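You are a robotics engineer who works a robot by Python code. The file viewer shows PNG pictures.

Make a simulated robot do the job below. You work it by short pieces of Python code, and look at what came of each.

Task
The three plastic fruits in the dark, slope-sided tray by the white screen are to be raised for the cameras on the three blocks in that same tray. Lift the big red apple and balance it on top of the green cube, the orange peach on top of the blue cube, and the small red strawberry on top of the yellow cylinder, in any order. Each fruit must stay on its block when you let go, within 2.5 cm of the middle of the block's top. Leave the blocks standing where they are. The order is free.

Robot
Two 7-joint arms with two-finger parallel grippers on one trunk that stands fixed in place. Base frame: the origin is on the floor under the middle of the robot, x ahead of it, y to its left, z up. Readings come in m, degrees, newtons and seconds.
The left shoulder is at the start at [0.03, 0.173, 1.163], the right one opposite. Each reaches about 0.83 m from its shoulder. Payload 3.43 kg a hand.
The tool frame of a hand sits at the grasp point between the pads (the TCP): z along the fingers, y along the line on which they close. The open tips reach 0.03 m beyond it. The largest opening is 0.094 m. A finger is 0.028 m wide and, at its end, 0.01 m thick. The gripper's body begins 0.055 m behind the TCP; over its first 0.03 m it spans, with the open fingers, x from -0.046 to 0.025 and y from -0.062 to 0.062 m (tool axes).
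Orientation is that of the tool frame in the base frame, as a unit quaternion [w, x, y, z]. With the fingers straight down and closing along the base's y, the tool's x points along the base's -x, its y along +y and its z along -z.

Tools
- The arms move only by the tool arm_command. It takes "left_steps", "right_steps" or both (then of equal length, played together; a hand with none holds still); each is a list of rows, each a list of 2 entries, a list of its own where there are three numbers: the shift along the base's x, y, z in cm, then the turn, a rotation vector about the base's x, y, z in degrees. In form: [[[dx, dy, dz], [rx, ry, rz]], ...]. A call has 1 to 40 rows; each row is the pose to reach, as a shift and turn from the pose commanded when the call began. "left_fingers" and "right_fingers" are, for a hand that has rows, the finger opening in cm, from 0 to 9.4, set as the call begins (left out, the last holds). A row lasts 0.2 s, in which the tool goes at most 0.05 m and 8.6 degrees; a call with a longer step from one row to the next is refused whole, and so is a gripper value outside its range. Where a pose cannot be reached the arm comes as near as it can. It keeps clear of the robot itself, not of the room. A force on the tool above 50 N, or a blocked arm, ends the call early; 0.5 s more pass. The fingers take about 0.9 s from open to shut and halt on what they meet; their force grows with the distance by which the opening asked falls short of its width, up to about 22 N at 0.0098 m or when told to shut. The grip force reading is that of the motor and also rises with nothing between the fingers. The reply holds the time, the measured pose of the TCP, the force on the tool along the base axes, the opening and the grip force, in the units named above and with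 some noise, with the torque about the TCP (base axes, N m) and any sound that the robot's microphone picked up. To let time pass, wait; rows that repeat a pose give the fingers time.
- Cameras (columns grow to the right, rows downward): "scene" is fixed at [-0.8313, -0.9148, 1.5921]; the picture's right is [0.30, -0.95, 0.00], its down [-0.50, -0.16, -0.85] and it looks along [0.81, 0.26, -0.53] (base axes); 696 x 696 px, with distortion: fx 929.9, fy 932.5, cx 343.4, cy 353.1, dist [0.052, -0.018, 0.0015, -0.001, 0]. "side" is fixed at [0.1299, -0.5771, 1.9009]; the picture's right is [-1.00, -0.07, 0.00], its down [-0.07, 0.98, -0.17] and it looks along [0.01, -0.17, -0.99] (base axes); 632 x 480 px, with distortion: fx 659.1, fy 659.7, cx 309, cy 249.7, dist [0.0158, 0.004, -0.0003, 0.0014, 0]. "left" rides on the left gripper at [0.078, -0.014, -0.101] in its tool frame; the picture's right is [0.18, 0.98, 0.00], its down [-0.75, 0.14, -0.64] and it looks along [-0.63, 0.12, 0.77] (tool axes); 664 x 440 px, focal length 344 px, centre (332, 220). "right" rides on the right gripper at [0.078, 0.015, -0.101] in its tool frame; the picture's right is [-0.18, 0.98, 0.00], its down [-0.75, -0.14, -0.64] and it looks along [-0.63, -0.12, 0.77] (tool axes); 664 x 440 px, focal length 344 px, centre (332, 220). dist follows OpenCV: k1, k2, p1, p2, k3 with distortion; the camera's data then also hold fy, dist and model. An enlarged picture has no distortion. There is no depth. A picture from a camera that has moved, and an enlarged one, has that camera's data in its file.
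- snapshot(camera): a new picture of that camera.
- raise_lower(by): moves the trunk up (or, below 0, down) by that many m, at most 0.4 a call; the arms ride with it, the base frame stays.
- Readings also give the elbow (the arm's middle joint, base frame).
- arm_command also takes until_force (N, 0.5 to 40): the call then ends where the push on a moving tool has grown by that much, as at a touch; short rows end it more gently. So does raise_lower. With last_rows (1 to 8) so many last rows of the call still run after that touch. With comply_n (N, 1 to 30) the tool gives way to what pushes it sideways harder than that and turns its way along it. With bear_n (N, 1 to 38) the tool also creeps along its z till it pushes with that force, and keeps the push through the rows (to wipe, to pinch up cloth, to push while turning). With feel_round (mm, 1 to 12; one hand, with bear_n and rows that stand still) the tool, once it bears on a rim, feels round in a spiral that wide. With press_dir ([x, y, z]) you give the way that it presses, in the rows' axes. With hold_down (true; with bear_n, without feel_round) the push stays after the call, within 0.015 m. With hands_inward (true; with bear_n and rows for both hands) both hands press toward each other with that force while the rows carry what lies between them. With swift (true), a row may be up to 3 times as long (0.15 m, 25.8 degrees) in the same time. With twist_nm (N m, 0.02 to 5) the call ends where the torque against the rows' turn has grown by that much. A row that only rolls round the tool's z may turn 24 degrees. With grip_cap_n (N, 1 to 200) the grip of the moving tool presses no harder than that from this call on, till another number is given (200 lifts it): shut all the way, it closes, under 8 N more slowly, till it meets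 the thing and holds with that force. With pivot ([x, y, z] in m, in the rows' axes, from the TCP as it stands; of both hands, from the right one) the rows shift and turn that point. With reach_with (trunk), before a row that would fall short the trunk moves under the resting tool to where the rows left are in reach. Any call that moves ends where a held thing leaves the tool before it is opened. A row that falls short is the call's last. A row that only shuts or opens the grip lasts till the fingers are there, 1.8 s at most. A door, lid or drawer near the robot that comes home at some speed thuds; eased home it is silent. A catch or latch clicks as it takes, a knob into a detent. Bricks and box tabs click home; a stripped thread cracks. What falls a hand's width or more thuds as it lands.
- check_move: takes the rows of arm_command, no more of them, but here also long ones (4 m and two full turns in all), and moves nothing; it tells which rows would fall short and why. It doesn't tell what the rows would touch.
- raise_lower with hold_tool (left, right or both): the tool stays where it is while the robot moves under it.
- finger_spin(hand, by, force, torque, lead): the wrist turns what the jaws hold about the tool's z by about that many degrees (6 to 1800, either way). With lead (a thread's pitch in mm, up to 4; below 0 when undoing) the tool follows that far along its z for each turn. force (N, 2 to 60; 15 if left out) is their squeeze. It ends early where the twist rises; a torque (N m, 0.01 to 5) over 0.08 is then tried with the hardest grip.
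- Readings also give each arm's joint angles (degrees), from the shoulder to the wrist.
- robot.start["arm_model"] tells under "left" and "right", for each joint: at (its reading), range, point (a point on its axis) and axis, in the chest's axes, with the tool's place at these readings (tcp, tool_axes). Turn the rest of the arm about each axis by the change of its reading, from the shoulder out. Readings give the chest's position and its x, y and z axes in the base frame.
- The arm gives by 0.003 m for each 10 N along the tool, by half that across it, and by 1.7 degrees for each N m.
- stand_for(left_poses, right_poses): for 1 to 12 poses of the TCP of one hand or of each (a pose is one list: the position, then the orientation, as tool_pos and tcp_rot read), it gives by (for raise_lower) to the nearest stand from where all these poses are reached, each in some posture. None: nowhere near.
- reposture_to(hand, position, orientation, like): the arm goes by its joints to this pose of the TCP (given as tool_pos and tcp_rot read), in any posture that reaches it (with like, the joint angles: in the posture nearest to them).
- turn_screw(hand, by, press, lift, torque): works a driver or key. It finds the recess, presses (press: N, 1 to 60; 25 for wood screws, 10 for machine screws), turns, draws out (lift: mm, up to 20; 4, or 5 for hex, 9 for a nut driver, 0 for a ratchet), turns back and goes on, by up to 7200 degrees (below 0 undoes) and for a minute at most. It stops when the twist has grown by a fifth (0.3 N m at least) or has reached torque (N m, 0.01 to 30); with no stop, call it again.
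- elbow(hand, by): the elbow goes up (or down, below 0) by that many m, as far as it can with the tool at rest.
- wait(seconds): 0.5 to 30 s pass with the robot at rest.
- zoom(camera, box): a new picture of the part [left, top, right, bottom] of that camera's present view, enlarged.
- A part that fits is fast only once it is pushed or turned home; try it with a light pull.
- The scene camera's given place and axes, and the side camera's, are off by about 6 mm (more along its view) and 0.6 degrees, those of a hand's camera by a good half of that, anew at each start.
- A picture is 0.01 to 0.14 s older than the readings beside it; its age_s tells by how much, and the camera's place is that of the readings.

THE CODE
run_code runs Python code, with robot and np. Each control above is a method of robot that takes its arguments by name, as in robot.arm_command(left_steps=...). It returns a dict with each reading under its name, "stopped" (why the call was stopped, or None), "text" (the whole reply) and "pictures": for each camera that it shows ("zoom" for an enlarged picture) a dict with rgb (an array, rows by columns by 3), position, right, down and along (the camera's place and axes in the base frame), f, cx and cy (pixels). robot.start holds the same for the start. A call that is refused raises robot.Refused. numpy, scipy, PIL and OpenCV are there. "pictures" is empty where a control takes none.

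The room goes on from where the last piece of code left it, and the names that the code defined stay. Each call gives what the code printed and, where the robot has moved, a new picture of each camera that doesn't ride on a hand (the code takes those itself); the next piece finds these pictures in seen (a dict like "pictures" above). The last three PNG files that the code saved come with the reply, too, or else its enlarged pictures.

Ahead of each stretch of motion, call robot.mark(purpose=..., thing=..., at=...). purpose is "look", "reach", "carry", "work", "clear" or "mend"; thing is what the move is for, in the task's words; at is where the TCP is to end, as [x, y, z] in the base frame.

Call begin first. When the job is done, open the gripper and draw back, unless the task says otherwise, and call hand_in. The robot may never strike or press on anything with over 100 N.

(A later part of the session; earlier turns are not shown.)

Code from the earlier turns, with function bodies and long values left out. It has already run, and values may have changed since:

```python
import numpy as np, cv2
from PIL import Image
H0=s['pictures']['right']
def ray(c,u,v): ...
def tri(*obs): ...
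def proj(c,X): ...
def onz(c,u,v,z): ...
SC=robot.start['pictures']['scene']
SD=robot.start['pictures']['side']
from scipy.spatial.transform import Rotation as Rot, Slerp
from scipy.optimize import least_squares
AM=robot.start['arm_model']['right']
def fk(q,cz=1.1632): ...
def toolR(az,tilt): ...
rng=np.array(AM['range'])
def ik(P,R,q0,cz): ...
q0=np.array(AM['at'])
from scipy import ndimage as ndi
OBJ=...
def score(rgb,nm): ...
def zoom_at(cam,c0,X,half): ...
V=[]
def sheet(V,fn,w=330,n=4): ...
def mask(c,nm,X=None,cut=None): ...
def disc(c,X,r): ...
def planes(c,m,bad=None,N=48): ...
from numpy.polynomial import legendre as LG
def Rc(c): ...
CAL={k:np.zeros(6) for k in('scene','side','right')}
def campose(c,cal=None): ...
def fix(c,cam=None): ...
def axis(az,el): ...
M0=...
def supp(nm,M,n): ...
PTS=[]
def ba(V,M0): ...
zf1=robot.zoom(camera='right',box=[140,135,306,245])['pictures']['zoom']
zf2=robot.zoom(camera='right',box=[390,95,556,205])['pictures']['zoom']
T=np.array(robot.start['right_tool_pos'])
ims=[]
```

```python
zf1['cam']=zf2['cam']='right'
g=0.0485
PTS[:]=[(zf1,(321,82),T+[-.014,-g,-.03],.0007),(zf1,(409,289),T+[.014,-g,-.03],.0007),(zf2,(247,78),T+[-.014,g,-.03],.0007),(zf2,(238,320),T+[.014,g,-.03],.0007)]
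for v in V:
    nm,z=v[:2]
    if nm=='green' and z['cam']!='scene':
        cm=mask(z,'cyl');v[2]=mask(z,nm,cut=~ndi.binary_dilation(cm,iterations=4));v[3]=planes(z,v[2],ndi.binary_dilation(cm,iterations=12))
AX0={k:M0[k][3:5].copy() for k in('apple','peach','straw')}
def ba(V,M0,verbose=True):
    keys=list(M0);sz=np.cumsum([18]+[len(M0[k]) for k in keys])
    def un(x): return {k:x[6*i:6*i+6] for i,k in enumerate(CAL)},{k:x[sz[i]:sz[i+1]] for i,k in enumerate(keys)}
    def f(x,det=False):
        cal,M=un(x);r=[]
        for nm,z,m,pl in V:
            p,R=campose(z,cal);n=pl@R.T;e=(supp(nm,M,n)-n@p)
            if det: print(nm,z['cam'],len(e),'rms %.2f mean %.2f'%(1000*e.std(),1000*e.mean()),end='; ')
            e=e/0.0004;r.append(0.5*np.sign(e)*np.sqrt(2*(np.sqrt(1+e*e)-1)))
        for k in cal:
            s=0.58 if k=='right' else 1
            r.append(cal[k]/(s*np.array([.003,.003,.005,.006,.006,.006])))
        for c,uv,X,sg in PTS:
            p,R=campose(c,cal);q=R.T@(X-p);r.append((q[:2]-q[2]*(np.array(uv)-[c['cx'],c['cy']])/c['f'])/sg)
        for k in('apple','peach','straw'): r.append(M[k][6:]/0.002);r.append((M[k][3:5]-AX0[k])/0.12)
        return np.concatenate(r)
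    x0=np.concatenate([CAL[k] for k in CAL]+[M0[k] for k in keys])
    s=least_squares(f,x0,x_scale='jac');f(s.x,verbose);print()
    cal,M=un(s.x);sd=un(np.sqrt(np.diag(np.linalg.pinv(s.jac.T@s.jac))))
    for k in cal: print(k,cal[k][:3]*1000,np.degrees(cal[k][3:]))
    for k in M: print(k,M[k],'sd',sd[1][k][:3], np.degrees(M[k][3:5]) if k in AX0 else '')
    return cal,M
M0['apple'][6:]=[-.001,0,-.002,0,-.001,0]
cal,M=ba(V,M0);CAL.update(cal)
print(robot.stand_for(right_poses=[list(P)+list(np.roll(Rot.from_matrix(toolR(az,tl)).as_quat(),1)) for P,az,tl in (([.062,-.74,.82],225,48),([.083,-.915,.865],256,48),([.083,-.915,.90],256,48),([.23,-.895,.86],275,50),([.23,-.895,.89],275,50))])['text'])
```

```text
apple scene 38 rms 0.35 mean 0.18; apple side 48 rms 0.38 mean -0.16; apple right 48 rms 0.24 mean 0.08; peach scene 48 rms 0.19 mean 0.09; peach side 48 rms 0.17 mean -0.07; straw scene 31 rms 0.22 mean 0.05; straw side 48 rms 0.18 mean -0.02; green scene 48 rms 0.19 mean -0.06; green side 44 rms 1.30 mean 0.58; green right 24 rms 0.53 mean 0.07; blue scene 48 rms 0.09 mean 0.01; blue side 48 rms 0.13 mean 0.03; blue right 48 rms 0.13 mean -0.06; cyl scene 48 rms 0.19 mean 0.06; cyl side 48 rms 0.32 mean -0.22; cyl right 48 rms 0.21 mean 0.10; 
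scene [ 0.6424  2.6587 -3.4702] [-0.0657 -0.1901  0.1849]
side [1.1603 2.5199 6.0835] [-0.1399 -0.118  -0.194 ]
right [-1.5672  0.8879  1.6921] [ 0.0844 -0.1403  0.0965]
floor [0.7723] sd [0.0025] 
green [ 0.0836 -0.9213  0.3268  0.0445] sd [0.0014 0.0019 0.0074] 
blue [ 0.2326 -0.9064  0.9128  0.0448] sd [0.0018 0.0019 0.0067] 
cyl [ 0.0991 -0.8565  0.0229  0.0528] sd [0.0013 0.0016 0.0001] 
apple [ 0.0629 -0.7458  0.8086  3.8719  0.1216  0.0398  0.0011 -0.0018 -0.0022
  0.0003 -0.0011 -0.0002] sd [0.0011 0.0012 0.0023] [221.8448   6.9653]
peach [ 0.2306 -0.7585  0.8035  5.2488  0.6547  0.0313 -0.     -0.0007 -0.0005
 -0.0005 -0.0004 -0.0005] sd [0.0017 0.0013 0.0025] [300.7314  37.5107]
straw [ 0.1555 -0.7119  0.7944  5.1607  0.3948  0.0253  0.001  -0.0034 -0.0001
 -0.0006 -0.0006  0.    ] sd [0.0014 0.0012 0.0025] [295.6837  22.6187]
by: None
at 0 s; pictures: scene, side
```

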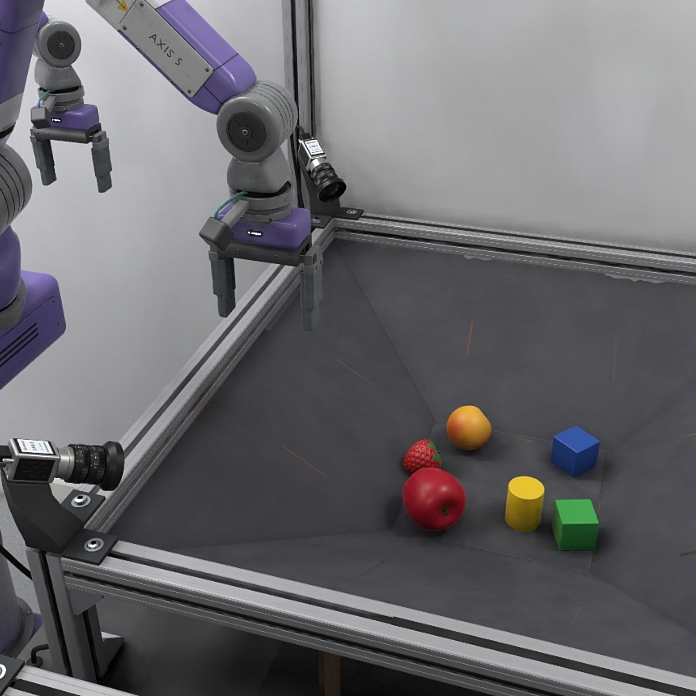

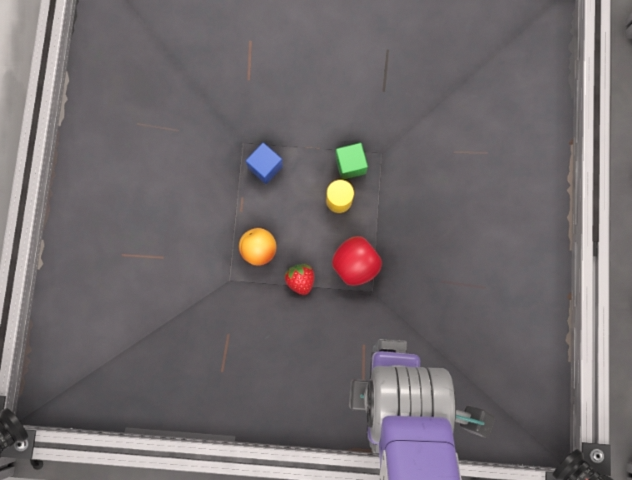

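```python
def quat(R): return [float(a) for a in np.roll(Rot.from_matrix(R).as_quat(),1)]
def sf(*L): return robot.stand_for(right_poses=[list(P)+quat(toolR(az,tl)) for P,az,tl in L])['text']
print('apick',[(tl,sf(([.066,-.74,.815],223,tl))) for tl in (48,52,56)])
for az in (250,256,265):
    print('aplace',az,[(tl,sf(([.083,-.915,.858],az,tl),([.083,-.915,.875],az,tl))) for tl in (48,51,54,57,60)])
for az in (265,275,285):
    print('pplace',az,[(tl,sf(([.23,-.897,.855],az,tl),([.23,-.897,.87],az,tl))) for tl in (48,51,54,57,60)])
for cz in (1.16,1.12,1.08,1.04,1.0):
    q,e=ik(np.array([.23,-.897,.86]),toolR(275,52),q0,cz);print(cz,q.round(0),e)
```

```text
apick [(48, 'by: -0.1'), (52, 'by: -0.1'), (56, 'by: -0.1')]
aplace 250 [(48, 'by: None'), (51, 'by: None'), (54, 'by: None'), (57, 'by: -0.2'), (60, 'by: -0.2')]
aplace 256 [(48, 'by: None'), (51, 'by: None'), (54, 'by: -0.2'), (57, 'by: -0.2'), (60, 'by: -0.2')]
aplace 265 [(48, 'by: None'), (51, 'by: -0.1'), (54, 'by: -0.2'), (57, 'by: -0.2'), (60, 'by: -0.2')]
pplace 265 [(48, 'by: None'), (51, 'by: None'), (54, 'by: None'), (57, 'by: None'), (60, 'by: -0.2')]
pplace 275 [(48, 'by: None'), (51, 'by: None'), (54, 'by: -0.2'), (57, 'by: -0.2'), (60, 'by: -0.2')]
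pplace 285 [(48, 'by: None'), (51, 'by: -0.2'), (54, 'by: -0.2'), (57, 'by: -0.2'), (60, 'by: -0.2')]
1.16 [  68.   74.  -19.   30.  -35.   10. -127.] 0.014778942707304215
1.12 [  66.   66.  -19.   40.  -37.    9. -124.] 0.007434351474846661
1.08 [  65.   59.  -18.   45.  -39.    9. -126.] 0.0057270410233469515
1.04 [  66.   54.  -14.   48.  -39.   12. -129.] 0.0053349217752792855
1.0 [  66.   49.  -11.   50.  -39.   15. -133.] 0.005515787127543336
at 0 s; pictures: scene, side
```

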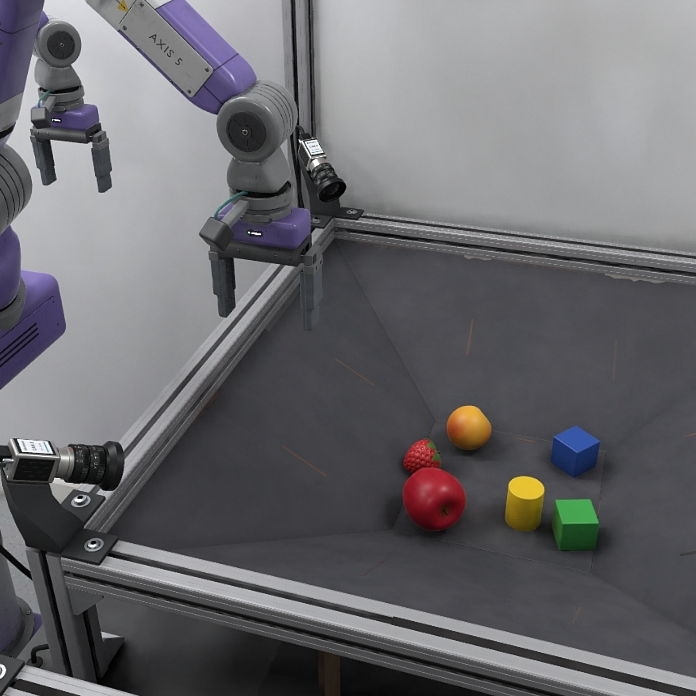

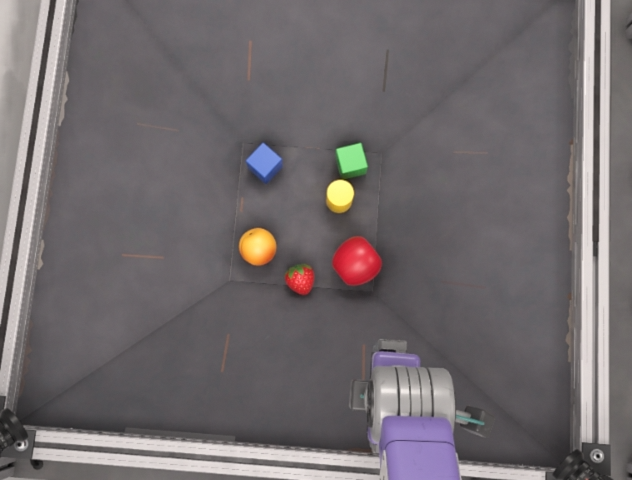

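```python
CUR={'P':np.array(robot.start['right_tool_pos']),'R':toolR(180,0)}
def rows_for(poses,P0=None,R0=None):
    P0=CUR['P'] if P0 is None else P0;R0=CUR['R'] if R0 is None else R0
    return [[[float(a) for a in (np.array(P)-P0)*100],[float(a) for a in np.degrees(Rot.from_matrix(R@R0.T).as_rotvec())]] for P,R in poses]
for dz in (0.0,0.1,0.15):
  for tl in (50,54):
    W=[([.11,-.70,.875],223,tl),([.066,-.74,.815],223,tl),([.066,-.74,.88],223,tl),([.083,-.915,.885],258,tl),([.083,-.915,.858],258,tl),([.1,-.85,.92],258,tl),([.23,-.70,.87],265,tl),([.23,-.75,.81],265,tl),([.23,-.897,.875],278,tl),([.23,-.897,.855],278,tl)]
    r=robot.check_move(right_steps=rows_for([(np.array(P)+[0,0,dz],toolR(a,t)) for P,a,t in W]))
    print(dz,tl,r['text'])
```

```text
0.0 50 every row is in reach
0.0 54 every row is in reach
0.1 50 every row is in reach
0.1 54 every row is in reach
0.15 50 every row is in reach
0.15 54 every row is in reach
at 0 s; pictures: scene, side
```

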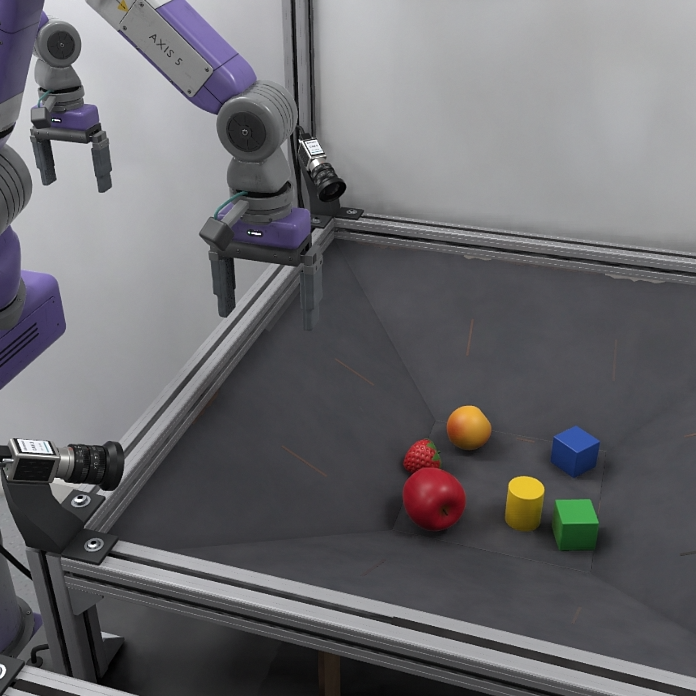

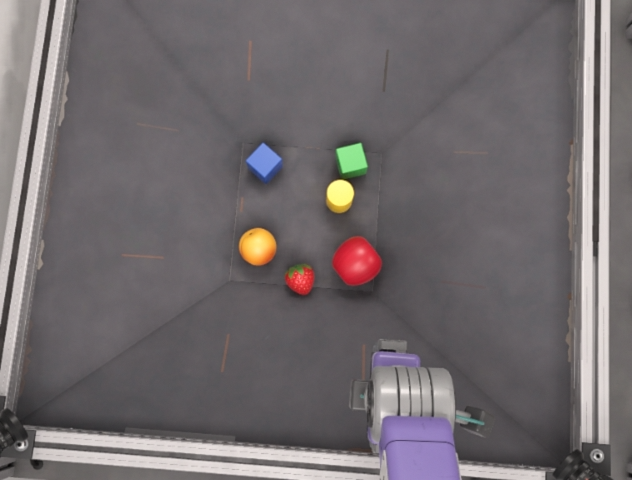

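```python
from scipy.interpolate import PchipInterpolator
CUR.update(az=180.,tl=0.)
def plan(W,v=0.035,w=6.5,nmin=3):
    A=np.array([np.r_[CUR['P'],CUR['az'],CUR['tl']]]+[np.r_[P,a,t] for P,a,t in W])
    d=[max(np.linalg.norm(b[:3]-a[:3])/v,np.linalg.norm(b[3:]-a[3:])/w,1e-3) for a,b in zip(A[:-1],A[1:])]
    s=np.r_[0,np.cumsum(d)];f=PchipInterpolator(s,A);n=max(nmin,int(np.ceil(s[-1]*1.3))+1)
    while True:
        k=min(3,(n+1)//2);sp=np.minimum(np.minimum(np.arange(1,n+1),np.arange(n,0,-1))-0.4,k);u=np.cumsum(sp)/sp.sum()*s[-1]
        B=f(u);D=np.diff(np.vstack([A[:1],B]),axis=0)
        if np.linalg.norm(D[:,:3],axis=1).max()<min(.048,v*1.3) and np.linalg.norm(D[:,3:],axis=1).max()<8.3: return B
        n+=1
def show(r):
    print('t',r['time_s'],'stop',r['stopped'],'pos',r['right_tool_pos'],'F',r['right_ft_force'],'T',r['right_wrist_torque'],'w',r['right_grip_width'],'gf',r['right_grip_force'],'q',r['right_joint angles'],'elbow',r['right_elbow'],'chest',r.get('chest position'))
    Rm=Rot.from_quat(np.roll(r['right_tcp_rot'],-1)).as_matrix()
    print('  err mm',(np.array(r['right_tool_pos'])-CUR['P'])*1000,'deg',np.degrees(Rot.from_matrix(Rm@CUR['R'].T).as_rotvec()))
    CUR['Pm']=np.array(r['right_tool_pos']);CUR['Rm']=Rm;CUR['last']=r
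def go(W,v=0.035,w=6.5,nmin=3,**kw):
    B=plan(W,v,w,nmin);rows=rows_for([(b[:3],toolR(*b[3:])) for b in B])
    c=robot.check_move(right_steps=rows)['text']
    if 'every row is in reach' not in c: raise RuntimeError(c)
    r=robot.arm_command(right_steps=rows,**kw)
    CUR.update(P=B[-1,:3].copy(),az=B[-1,3],tl=B[-1,4],R=toolR(*B[-1,3:]));print(len(rows),'rows');show(r);return r
C=M['apple'][:3];Ra=toolR(222,50);pre=C-0.085*Ra[:,2]+[0,0,.012]
robot.mark(purpose='reach',thing='big red apple',at=[float(a) for a in C-0.008*Ra[:,2]])
r=robot.raise_lower(by=-0.08);CUR['P']=CUR['P']+[0,0,-.08];show(r)
r=go([(pre,222,50)])
print(r['pictures'].keys())
H1=robot.snapshot(camera='right')['pictures']['right'];Image.fromarray(H1['rgb']).save('h.png')
```

```text
t 1.5 stop None pos [0.037, -0.5455, 1.001] F [1.4, 0.9, 0.0] T [0.01, -0.02, 0.0] w 0.0939 gf 0.2 q [77.6, -3.1, -10.6, 115.5, -1.6, 47.5, -87.4] elbow [0.0298, -0.3027, 1.3815] chest [-0.0007, -0.0005, 1.0825]
  err mm [-0.7 -0.5  0.7] deg [0. 0. 0.]
15 rows
t 5.0 stop None pos [0.1117, -0.7036, 0.8757] F [0.3, -0.4, -0.6] T [-0.02, 0.02, -0.01] w 0.0939 gf 0.1 q [53.4, 37.0, -16.1, 94.2, -77.4, 47.3, -42.7] elbow [0.1532, -0.4276, 1.243] chest [-0.0006, -0.0006, 1.0823]
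  err mm [ 0.3874 -1.3882  0.467 ] deg [ 0.2607 -0.2296 -0.0344]
dict_keys([])
at 5 s; pictures: scene, side, h.png
```

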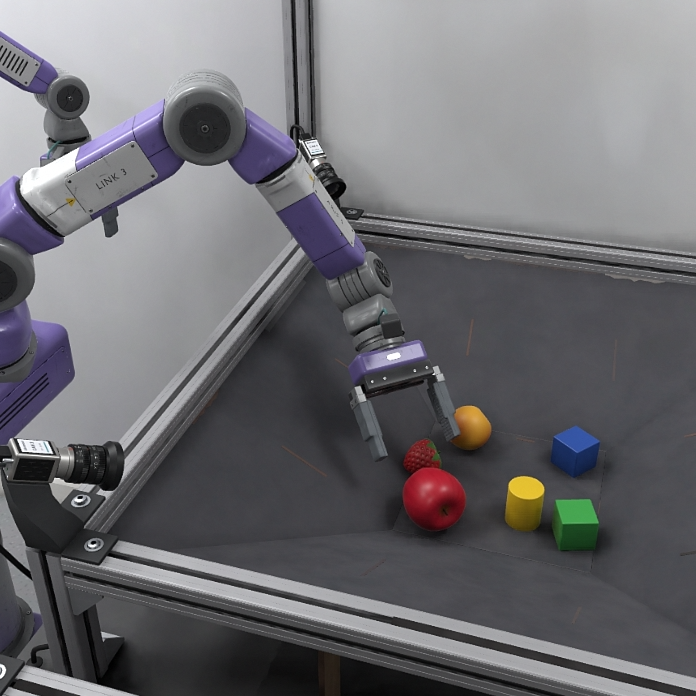

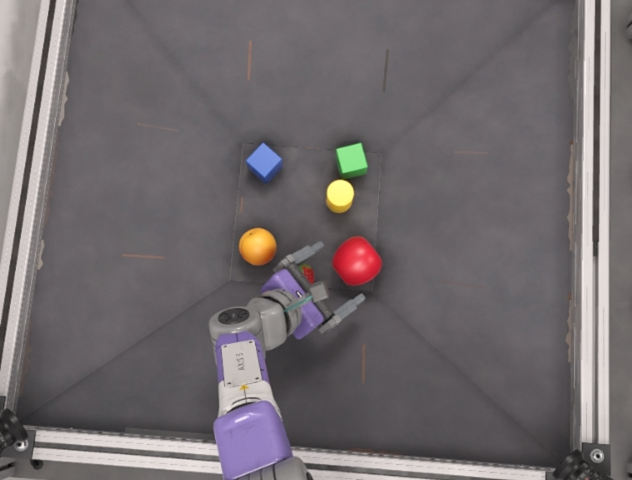

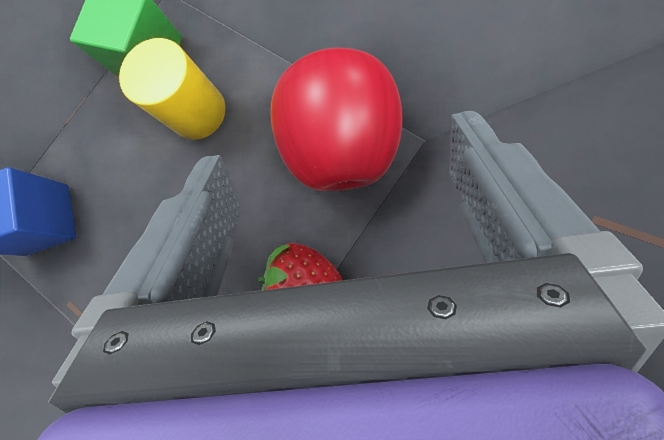

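```python
def addview(nm,cam,c0,half):
    z=zoom_at(cam,c0,OBJ[nm],half);m=mask(z,nm);V.append([nm,z,m,planes(z,m)])
for k in AX0: OBJ[k]=M[k][:3].copy()
addview('apple','right',H1,95);addview('cyl','right',H1,75)
cal,M=ba(V,M);CAL.update(cal)
def fingers(c,im,P,R,g,col=(0,255,0)):
    for sy in(-1,1):
        for sx in(-.014,.014):
            for yy in(g,g+.01):
                u,v=proj(c,P+R@[sx,sy*yy,.03]);cv2.circle(im,(int(round(u)),int(round(v))),2,col,-1)
a=zoom_at('scene',SC,CUR['Pm']+CUR['Rm'][:,2]*.0,75);b=zoom_at('side',SD,CUR['Pm'],55)
for n,c in(('a',a),('b',b)):
    im=c['rgb'].copy();fingers(fix(c),im,CUR['Pm'],CUR['Rm'],.0485);Image.fromarray(im).save(n+'.png')
sheet([v for v in V if v[0] in('apple','cyl')],'sheet.png',250)
```

```text
apple scene 38 rms 0.35 mean 0.21; apple side 48 rms 0.39 mean -0.12; apple right 48 rms 0.28 mean 0.09; peach scene 48 rms 0.19 mean 0.09; peach side 48 rms 0.17 mean -0.07; straw scene 31 rms 0.22 mean 0.05; straw side 48 rms 0.18 mean -0.02; green scene 48 rms 0.21 mean -0.06; green side 44 rms 1.30 mean 0.59; green right 24 rms 0.54 mean 0.06; blue scene 48 rms 0.09 mean 0.02; blue side 48 rms 0.13 mean 0.04; blue right 48 rms 0.13 mean -0.07; cyl scene 48 rms 0.18 mean 0.06; cyl side 48 rms 0.32 mean -0.25; cyl right 48 rms 0.21 mean 0.08; apple right 48 rms 0.22 mean -0.04; cyl right 48 rms 0.15 mean 0.04; 
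scene [ 0.8125  3.1371 -6.0793] [-0.0891 -0.1712  0.1311]
side [0.7969 2.4492 4.1264] [-0.1116 -0.1672 -0.2157]
right [-1.5875  0.7337  2.2633] [ 0.0634 -0.1003  0.0771]
floor [0.77] sd [0.0008] 
green [ 0.0849 -0.9229  0.3275  0.0447] sd [0.0005 0.0008 0.0073] 
blue [ 0.2345 -0.9079  0.9134  0.045 ] sd [0.0005 0.0009 0.0066] 
cyl [ 0.1003 -0.8578  0.0229  0.0531] sd [0.0004 0.0007 0.0001] 
apple [ 0.064  -0.7467  0.8063  3.8686  0.1141  0.04    0.0011 -0.0018 -0.0022
  0.0003 -0.001  -0.0002] sd [0.0003 0.0005 0.0007] [221.6526   6.5361]
peach [ 0.2324 -0.7594  0.8011  5.2492  0.6556  0.0314 -0.     -0.0007 -0.0005
 -0.0005 -0.0004 -0.0005] sd [0.0005 0.0007 0.0008] [300.7582  37.5645]
straw [ 0.157  -0.7126  0.7919  5.1611  0.3951  0.0254  0.001  -0.0035 -0.0001
 -0.0006 -0.0006  0.    ] sd [0.0004 0.0006 0.0009] [295.7087  22.6362]
at 5 s; pictures: a.png, b.png, sheet.png
```

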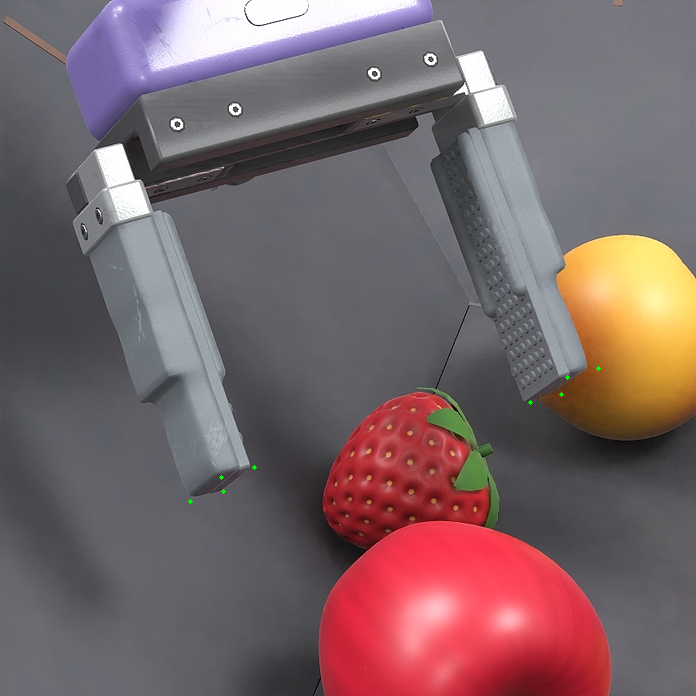

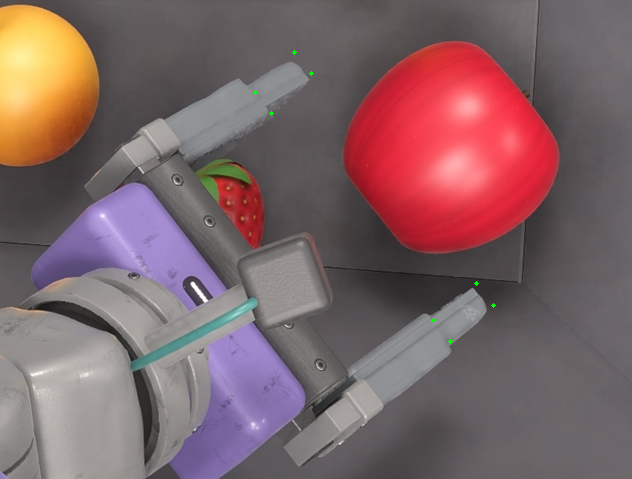

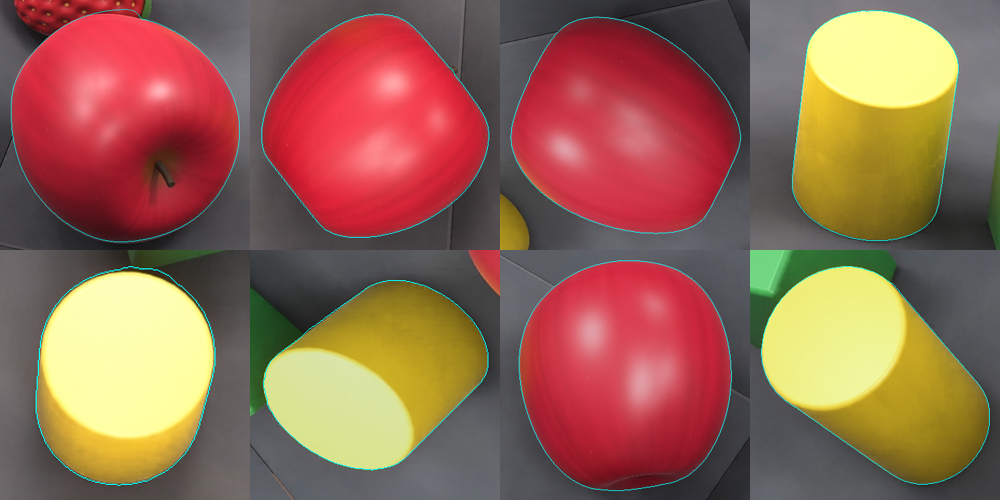

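```python
def sync():
    # carry on from the measured position (the rows are relative)
    CUR['P']=CUR['Pm'].copy()
sync()
ap=M['apple'];Wd=ap[:3]+0.0035*axis(ap[3],ap[4])
G=Wd-0.011*Ra[:,2]+[0,0,.0015]
robot.mark(purpose='reach',thing='big red apple',at=[float(a) for a in G])
r=go([(G,222,50)],v=0.018)
H2=robot.snapshot(camera='right')['pictures']['right'];Image.fromarray(H2['rgb']).save('h.png')
def look(X,hs=75,hd=55,g=None):
    a=zoom_at('scene',SC,X,hs);b=zoom_at('side',SD,X,hd)
    for n,c in(('a',a),('b',b)):
        im=c['rgb'].copy()
        if g: fingers(fix(c),im,CUR['Pm'],CUR['Rm'],g)
        Image.fromarray(im).save(n+'.png')
    return a,b
a,b=look(G)
print('apple in tool',CUR['Rm'].T@(Wd-CUR['Pm']))
```

```text
8 rows
t 7.1 stop None pos [0.0671, -0.7431, 0.8137] F [-1.0, -0.7, -0.9] T [0.01, 0.01, -0.01] w 0.0939 gf 0.0 q [60.8, 47.6, -17.9, 84.1, -78.8, 39.9, -42.7] elbow [0.1474, -0.4605, 1.1861] chest [-0.0006, -0.0006, 1.0823]
  err mm [-0.5792  0.2509 -1.5519] deg [ 0.1715 -0.1524  0.0904]
apple in tool [-0.0001 -0.0006  0.0108]
at 7 s; pictures: scene, side, h.png, a.png, b.png
```

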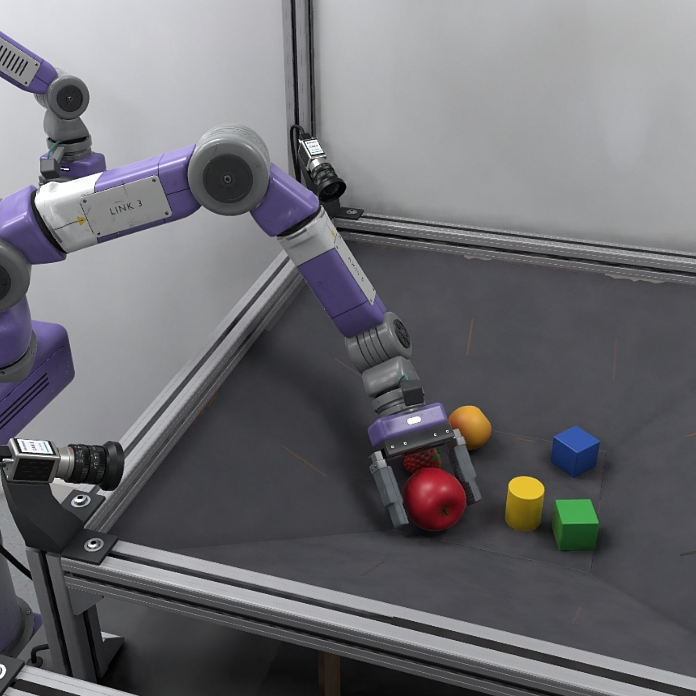

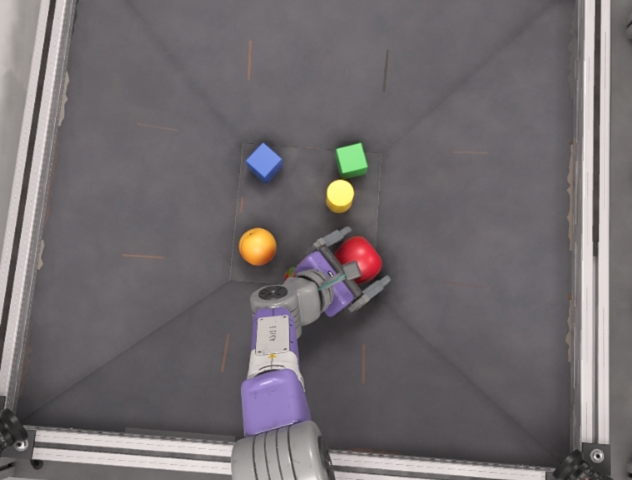

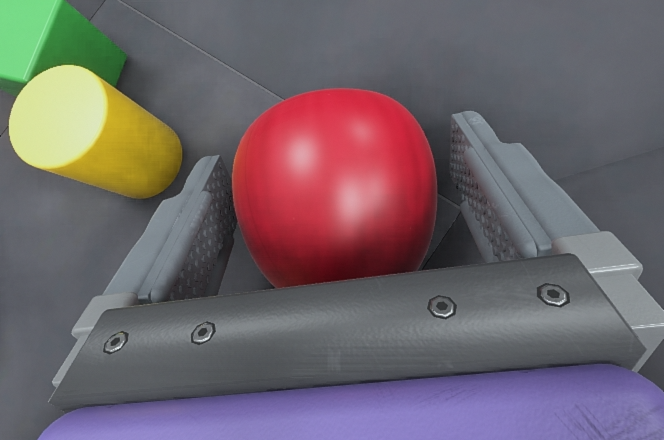

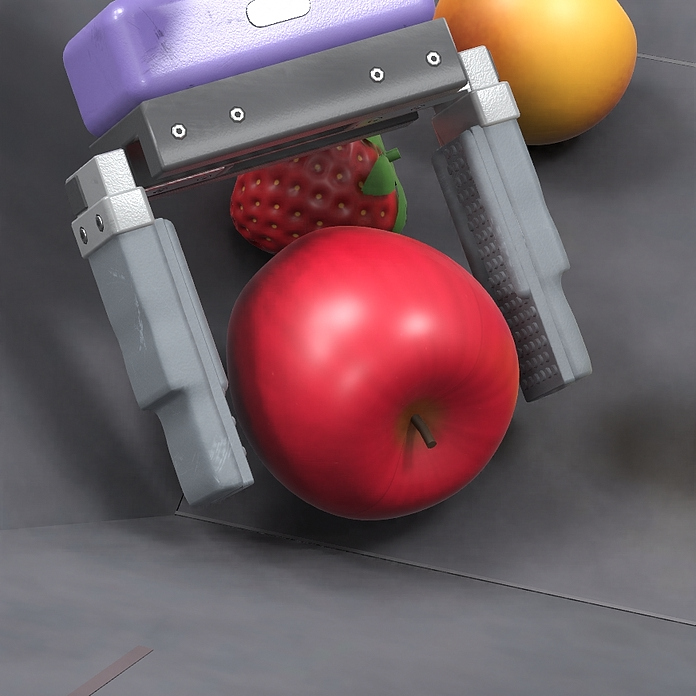

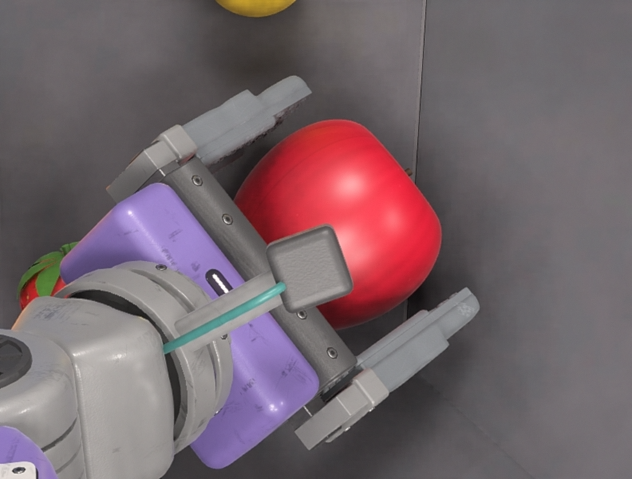

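```python
Z=[[0,0,0],[0,0,0]]
a0,b0=a,b
r=robot.arm_command(right_steps=[Z],right_fingers=0,grip_cap_n=7.5);show(r)
H3=robot.snapshot(camera='right')['pictures']['right'];Image.fromarray(H3['rgb']).save('h.png')
a,b=look(G)
print(r['text'])
```

```text
t 9.2 stop None pos [0.0673, -0.7431, 0.8138] F [0.2, 0.1, 0.7] T [0.01, -0.02, -0.02] w 0.0765 gf 6.0 q [60.8, 47.6, -17.9, 84.1, -78.8, 39.9, -42.7] elbow [0.1474, -0.4605, 1.1861] chest [-0.0006, -0.0006, 1.0823]
  err mm [-0.3792  0.2509 -1.4519] deg [ 0.1715 -0.1524  0.0904]
time_s: 9.2
left_tool_pos: [0.4262, -0.0465, 0.9562]
left_tcp_rot: [0.001, 0.001, 1.0, 0.0]
left_ft_force: [0.2, 0.3, -0.1]
left_mean force: [-0.17, -0.09, -0.06]
left_wrist_torque: [0.01, -0.03, 0.02]
left_grip_width: 0.0941
left_grip_force: 0.0
left_joint angles: [-41.7, 44.7, -15.6, 98.1, -8.6, 48.6, 35.8]
left_elbow: [0.2226, 0.092, 1.3302]
right_tool_pos: [0.0673, -0.7431, 0.8138]
right_tcp_rot: [-0.393, -0.326, 0.847, -0.151]
right_ft_force: [0.2, 0.1, 0.7]
right_mean force: [-0.15, 0.11, 0.11]
right_wrist_torque: [0.01, -0.02, -0.02]
right_grip_width: 0.0765
right_grip_force: 6.0
right_joint angles: [60.8, 47.6, -17.9, 84.1, -78.8, 39.9, -42.7]
right_elbow: [0.1474, -0.4605, 1.1861]
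right joints allow a turn about the tool's z of: [310.0, -130.0]
trunk travel left (down, up): [-0.2, 0.21]
chest position: [-0.0006, -0.0006, 1.0823]
chest axes: [[1.0, 0.0, 0.0], [0.0, 1.0, 0.0], [0.0, 0.0, 1.0]]
at 9 s; pictures: scene, side, h.png, a.png, b.png
```

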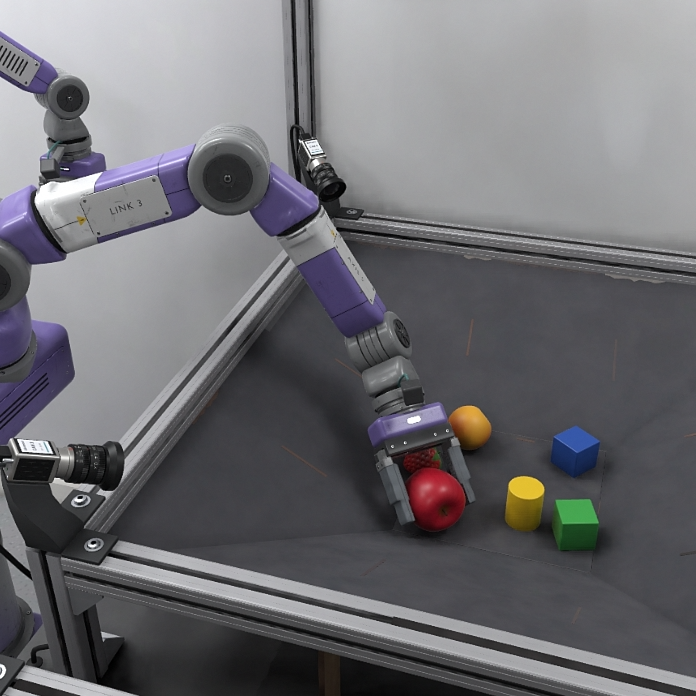

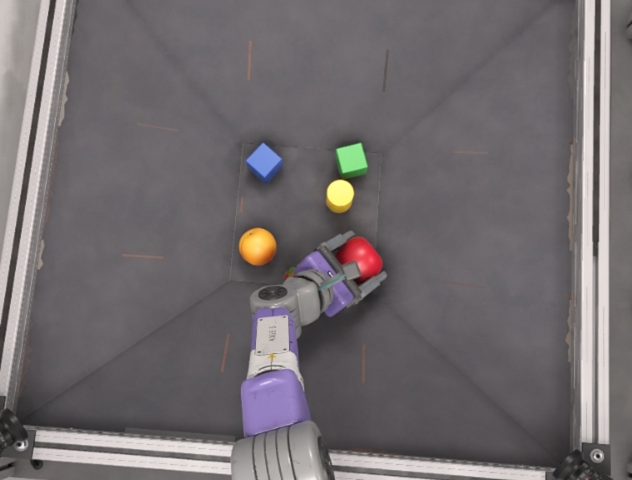

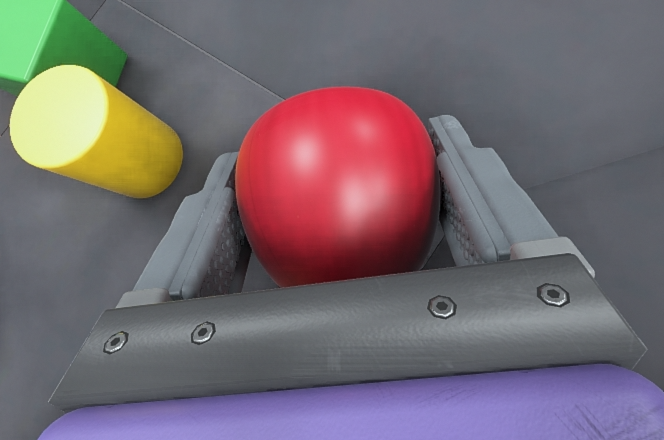

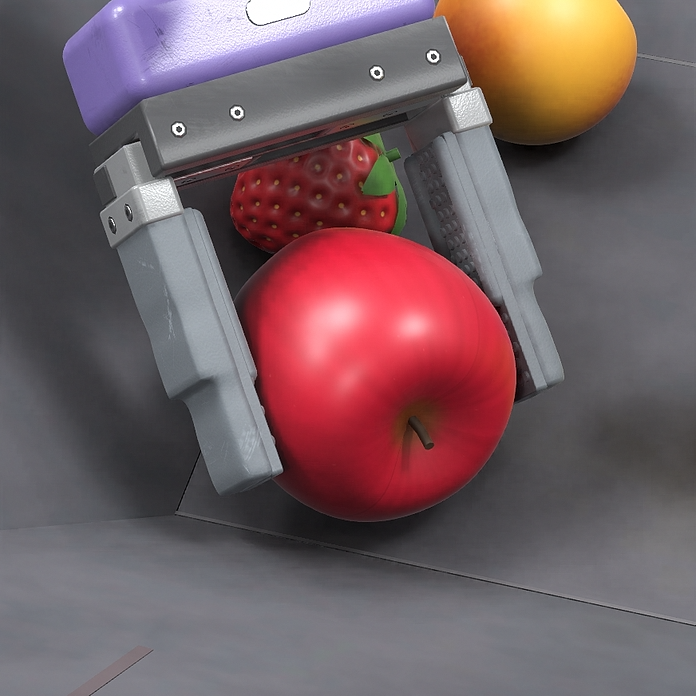

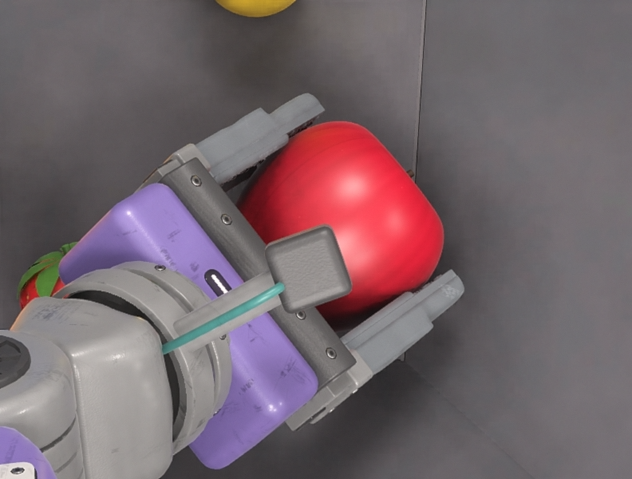

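```python
sync()
Cin=CUR['Rm'].T@(ap[:3]-CUR['Pm']);Cin[1]=0.0003;print(Cin)
Pg=CUR['Pm'].copy();Rg=CUR['Rm'].copy()
az=258;Rp=toolR(az,50)
tgt=np.r_[M['green'][:2]+0.0025*axis(np.radians(257),0)[:2],ap[2]+0.045]
PL=tgt-Rp@Cin;print(PL)
robot.mark(purpose='carry',thing='big red apple',at=[float(a) for a in PL])
r=go([(Pg+[0,-.006,.045],224,50),(Pg+[.004,-.05,.078],236,50),(PL+[0,.03,.033],253,50),(PL+[0,0,.008],az,50)],v=0.025,w=5)
H4=robot.snapshot(camera='right')['pictures']['right'];Image.fromarray(H4['rgb']).save('h.png')
a,b=look(tgt-[0,0,.015])
```

```text
[-0.0026  0.0003  0.0085]
[ 0.0856 -0.9206  0.8588]
14 rows
t 12.5 stop None pos [0.085, -0.9192, 0.87] F [-0.1, 0.8, -1.6] T [0.0, 0.01, 0.0] w 0.0764 gf 6.1 q [82.9, 58.1, 4.8, 41.6, -63.5, 22.3, -111.0] elbow [0.0691, -0.496, 1.1123] chest [-0.0006, -0.0007, 1.0823]
  err mm [-0.6353  1.4465  3.2195] deg [ 0.0254  0.1881 -0.2748]
at 12 s; pictures: scene, side, h.png, a.png, b.png
```

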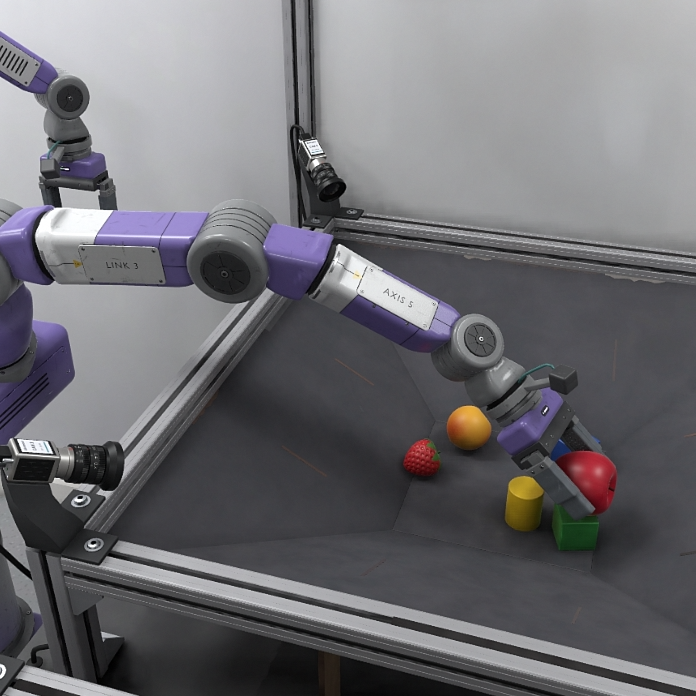

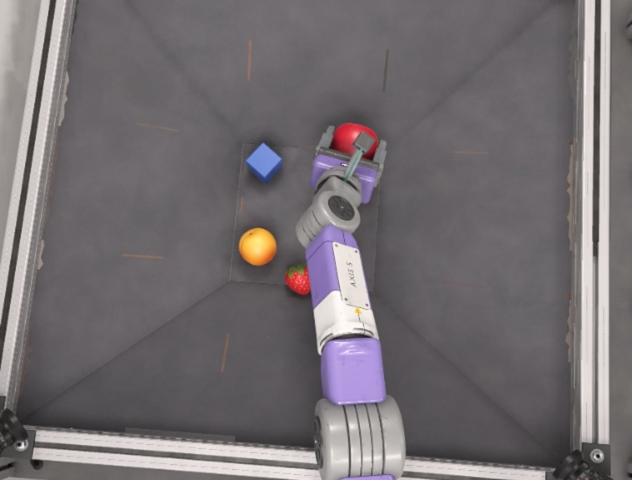

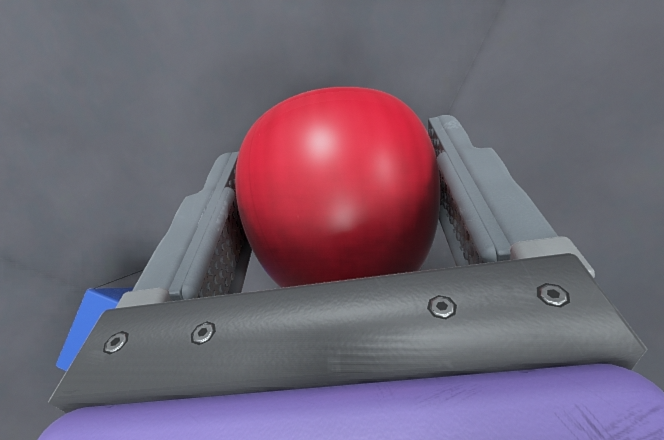

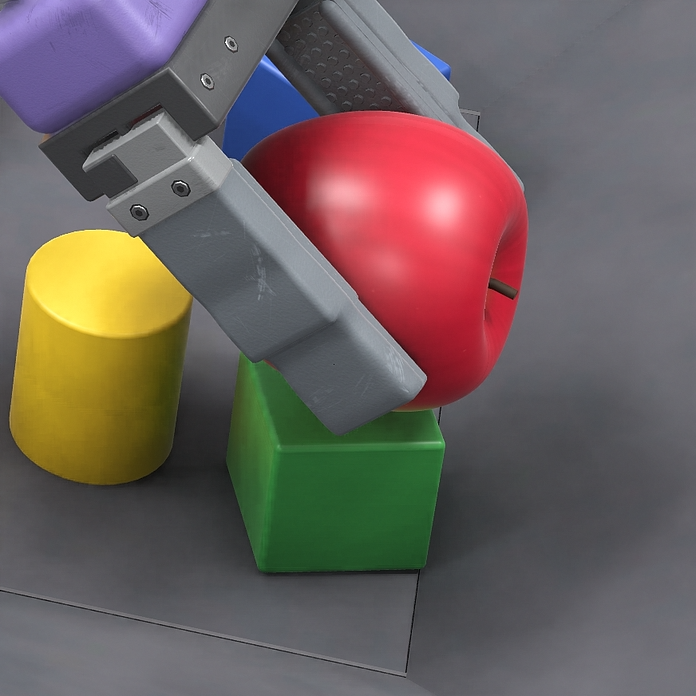

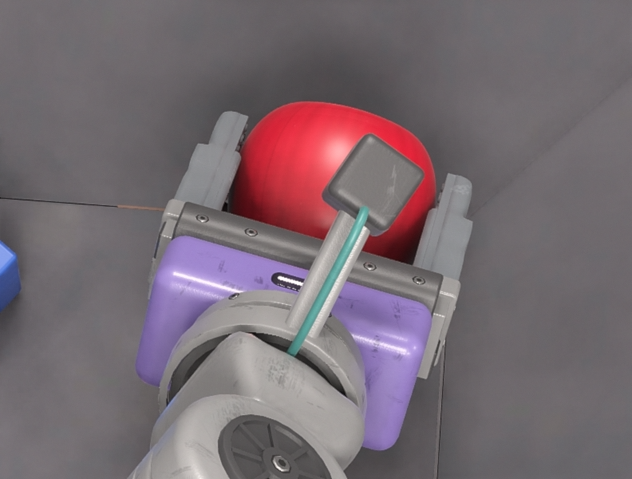

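```python
def moved(nm,P,R,Pg,Rg):
    p=M[nm].copy();D=R@Rg.T;p[:3]=P+D@(p[:3]-Pg);ax=D@axis(p[3],p[4]);p[3]=np.arctan2(ax[1],ax[0]);p[4]=np.arcsin(ax[2]);return p
def resid(nm,p,c,cut=None):
    m=mask(c,nm,p[:3],cut);pl=planes(c,m,N=24);pc,R=campose(c);n=pl@R.T
    e=supp(nm,{**M,nm:p},n)-n@pc
    return n,e,np.degrees(np.arctan2(pl[:,1],pl[:,0]))
def locate(nm,p,cams,cuts=None):
    N=[];E=[]
    for i,c in enumerate(cams):
        n,e,an=resid(nm,p,c,cuts[i] if cuts else None);N.append(n);E.append(e);print(c['cam'],{int(round(x)):round(1000*float(y),1) for x,y in zip(an,e)})
    N=np.vstack(N);E=np.concatenate(E)
    s=least_squares(lambda d:E+N@d,np.zeros(3),loss='soft_l1',f_scale=.0005)
    s=least_squares(lambda d:E+N@d,s.x,loss='cauchy',f_scale=.0005);print('shift mm',s.x*1000,'centre',p[:3]+s.x);return p[:3]+s.x
p=moved('apple',CUR['Pm'],CUR['Rm'],Pg,Rg);print(p[:3],tgt)
c_now=locate('apple',p,(a,b))
```

```text
[ 0.0844 -0.924   0.8625] [ 0.0843 -0.9253  0.8513]
scene {0: -0.9, 15: -0.9, 30: -1.4, 45: -1.1, 60: -1.1, 75: -1.1, 90: 0.6, 105: 4.7, 120: 11.8, 135: 22.2, 150: 24.5, 165: 16.7, 180: 9.4, -165: 4.2, -150: 2.2, -135: 2.2, -120: 2.2, -105: 1.8, -90: 1.0, -75: 0.6, -60: 0.6, -45: 0.1, -30: -0.2, -15: -0.9}
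side {0: 4.3, 15: 9.3, 30: 16.8, 45: 27.0, 60: 33.1, 75: 32.1, 90: 29.8, 105: 27.8, 120: 21.0, 135: 15.0, 150: 8.8, 165: 3.4, 180: 0.9, -165: -0.1, -150: -1.1, -135: -1.5, -120: -1.3, -105: -0.9, -90: -0.8, -75: -0.6, -60: -0.7, -45: -0.2, -30: 0.2, -15: 1.2}
shift mm [ 0.6808 -1.3988 -1.5686] centre [ 0.0851 -0.9254  0.8609]
at 12 s; pictures: none, as the robot has not moved
```

```python
def down(first,last,dx=0,dy=0,F=1.5,step=0.5):
    zs=list(np.linspace(0,first,max(2,int(np.ceil(first/2.5))+1))[1:])+list(np.arange(first+step,last+1e-6,step))
    rows=[[[dx*min(1,z/first)/10,dy*min(1,z/first)/10,-float(z)/10],[0,0,0]] for z in zs]
    r=robot.arm_command(right_steps=rows,until_force=F);show(r);sync();return r
sync()
r=down(7.5,13.5,dx=-0.5)
print(r['text'][:300])
H5=robot.snapshot(camera='right')['pictures']['right'];Image.fromarray(H5['rgb']).save('h.png')
a,b=look(tgt-[0,0,.015])
p=moved('apple',CUR['Pm'],CUR['Rm'],Pg,Rg);c_now=locate('apple',p,(a,b))
```

```text
t 14.0 stop stopped in row 5 (right hand): the force on the tool changed by as much as was asked; the commanded pose now lies on the row's line, as far along as the tool got pos [0.0871, -0.9195, 0.8594] F [0.6, 0.6, 0.0] T [-0.01, -0.01, 0.03] w 0.0764 gf 6.3 q [82.7, 59.3, 4.2, 40.8, -63.7, 21.9, -110.3] elbow [0.0718, -0.4941, 1.1075] chest [-0.0006, -0.0006, 1.0823]
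  err mm [  2.1  -0.3 -10.6] deg [-0.1584  0.1729 -0.3483]
time_s: 14.0
left_tool_pos: [0.4262, -0.0465, 0.9562]
left_tcp_rot: [0.001, 0.0, 1.0, 0.0]
left_ft_force: [-0.4, -0.7, 0.3]
left_wrist_torque: [-0.03, 0.01, 0.04]
left_grip_width: 0.0941
left_grip_force: 0.1
left_joint angles: [-41.7, 44.7, -15.6, 98.1, -8.6, 48.6, 35.8]
left_elbow: [0.2226, 0.092, 
scene {0: -0.2, 15: -0.3, 30: -1.0, 45: -0.9, 60: -1.2, 75: -1.3, 90: 0.3, 105: 4.4, 120: 11.3, 135: 21.7, 150: 23.2, 165: 15.4, 180: 8.2, -165: 3.2, -150: 1.4, -135: 1.7, -120: 2.0, -105: 1.9, -90: 1.3, -75: 1.4, -60: 1.3, -45: 1.1, -30: 0.7, -15: 0.0}
side {0: 1.2, 15: 5.9, 30: 13.2, 45: 23.5, 60: 31.1, 75: 30.6, 90: 28.8, 105: 27.5, 120: 21.6, 135: 16.0, 150: 10.4, 165: 5.5, 180: 3.3, -165: 2.3, -150: 1.0, -135: 0.6, -120: 0.3, -105: 0.1, -90: 0.0, -75: -0.8, -60: -1.4, -45: -1.4, -30: -1.6, -15: -1.3}
shift mm [-1.6158 -0.6217 -0.5665] centre [ 0.0849 -0.925   0.8514]
at 14 s; pictures: scene, side, h.png, a.png, b.png
```

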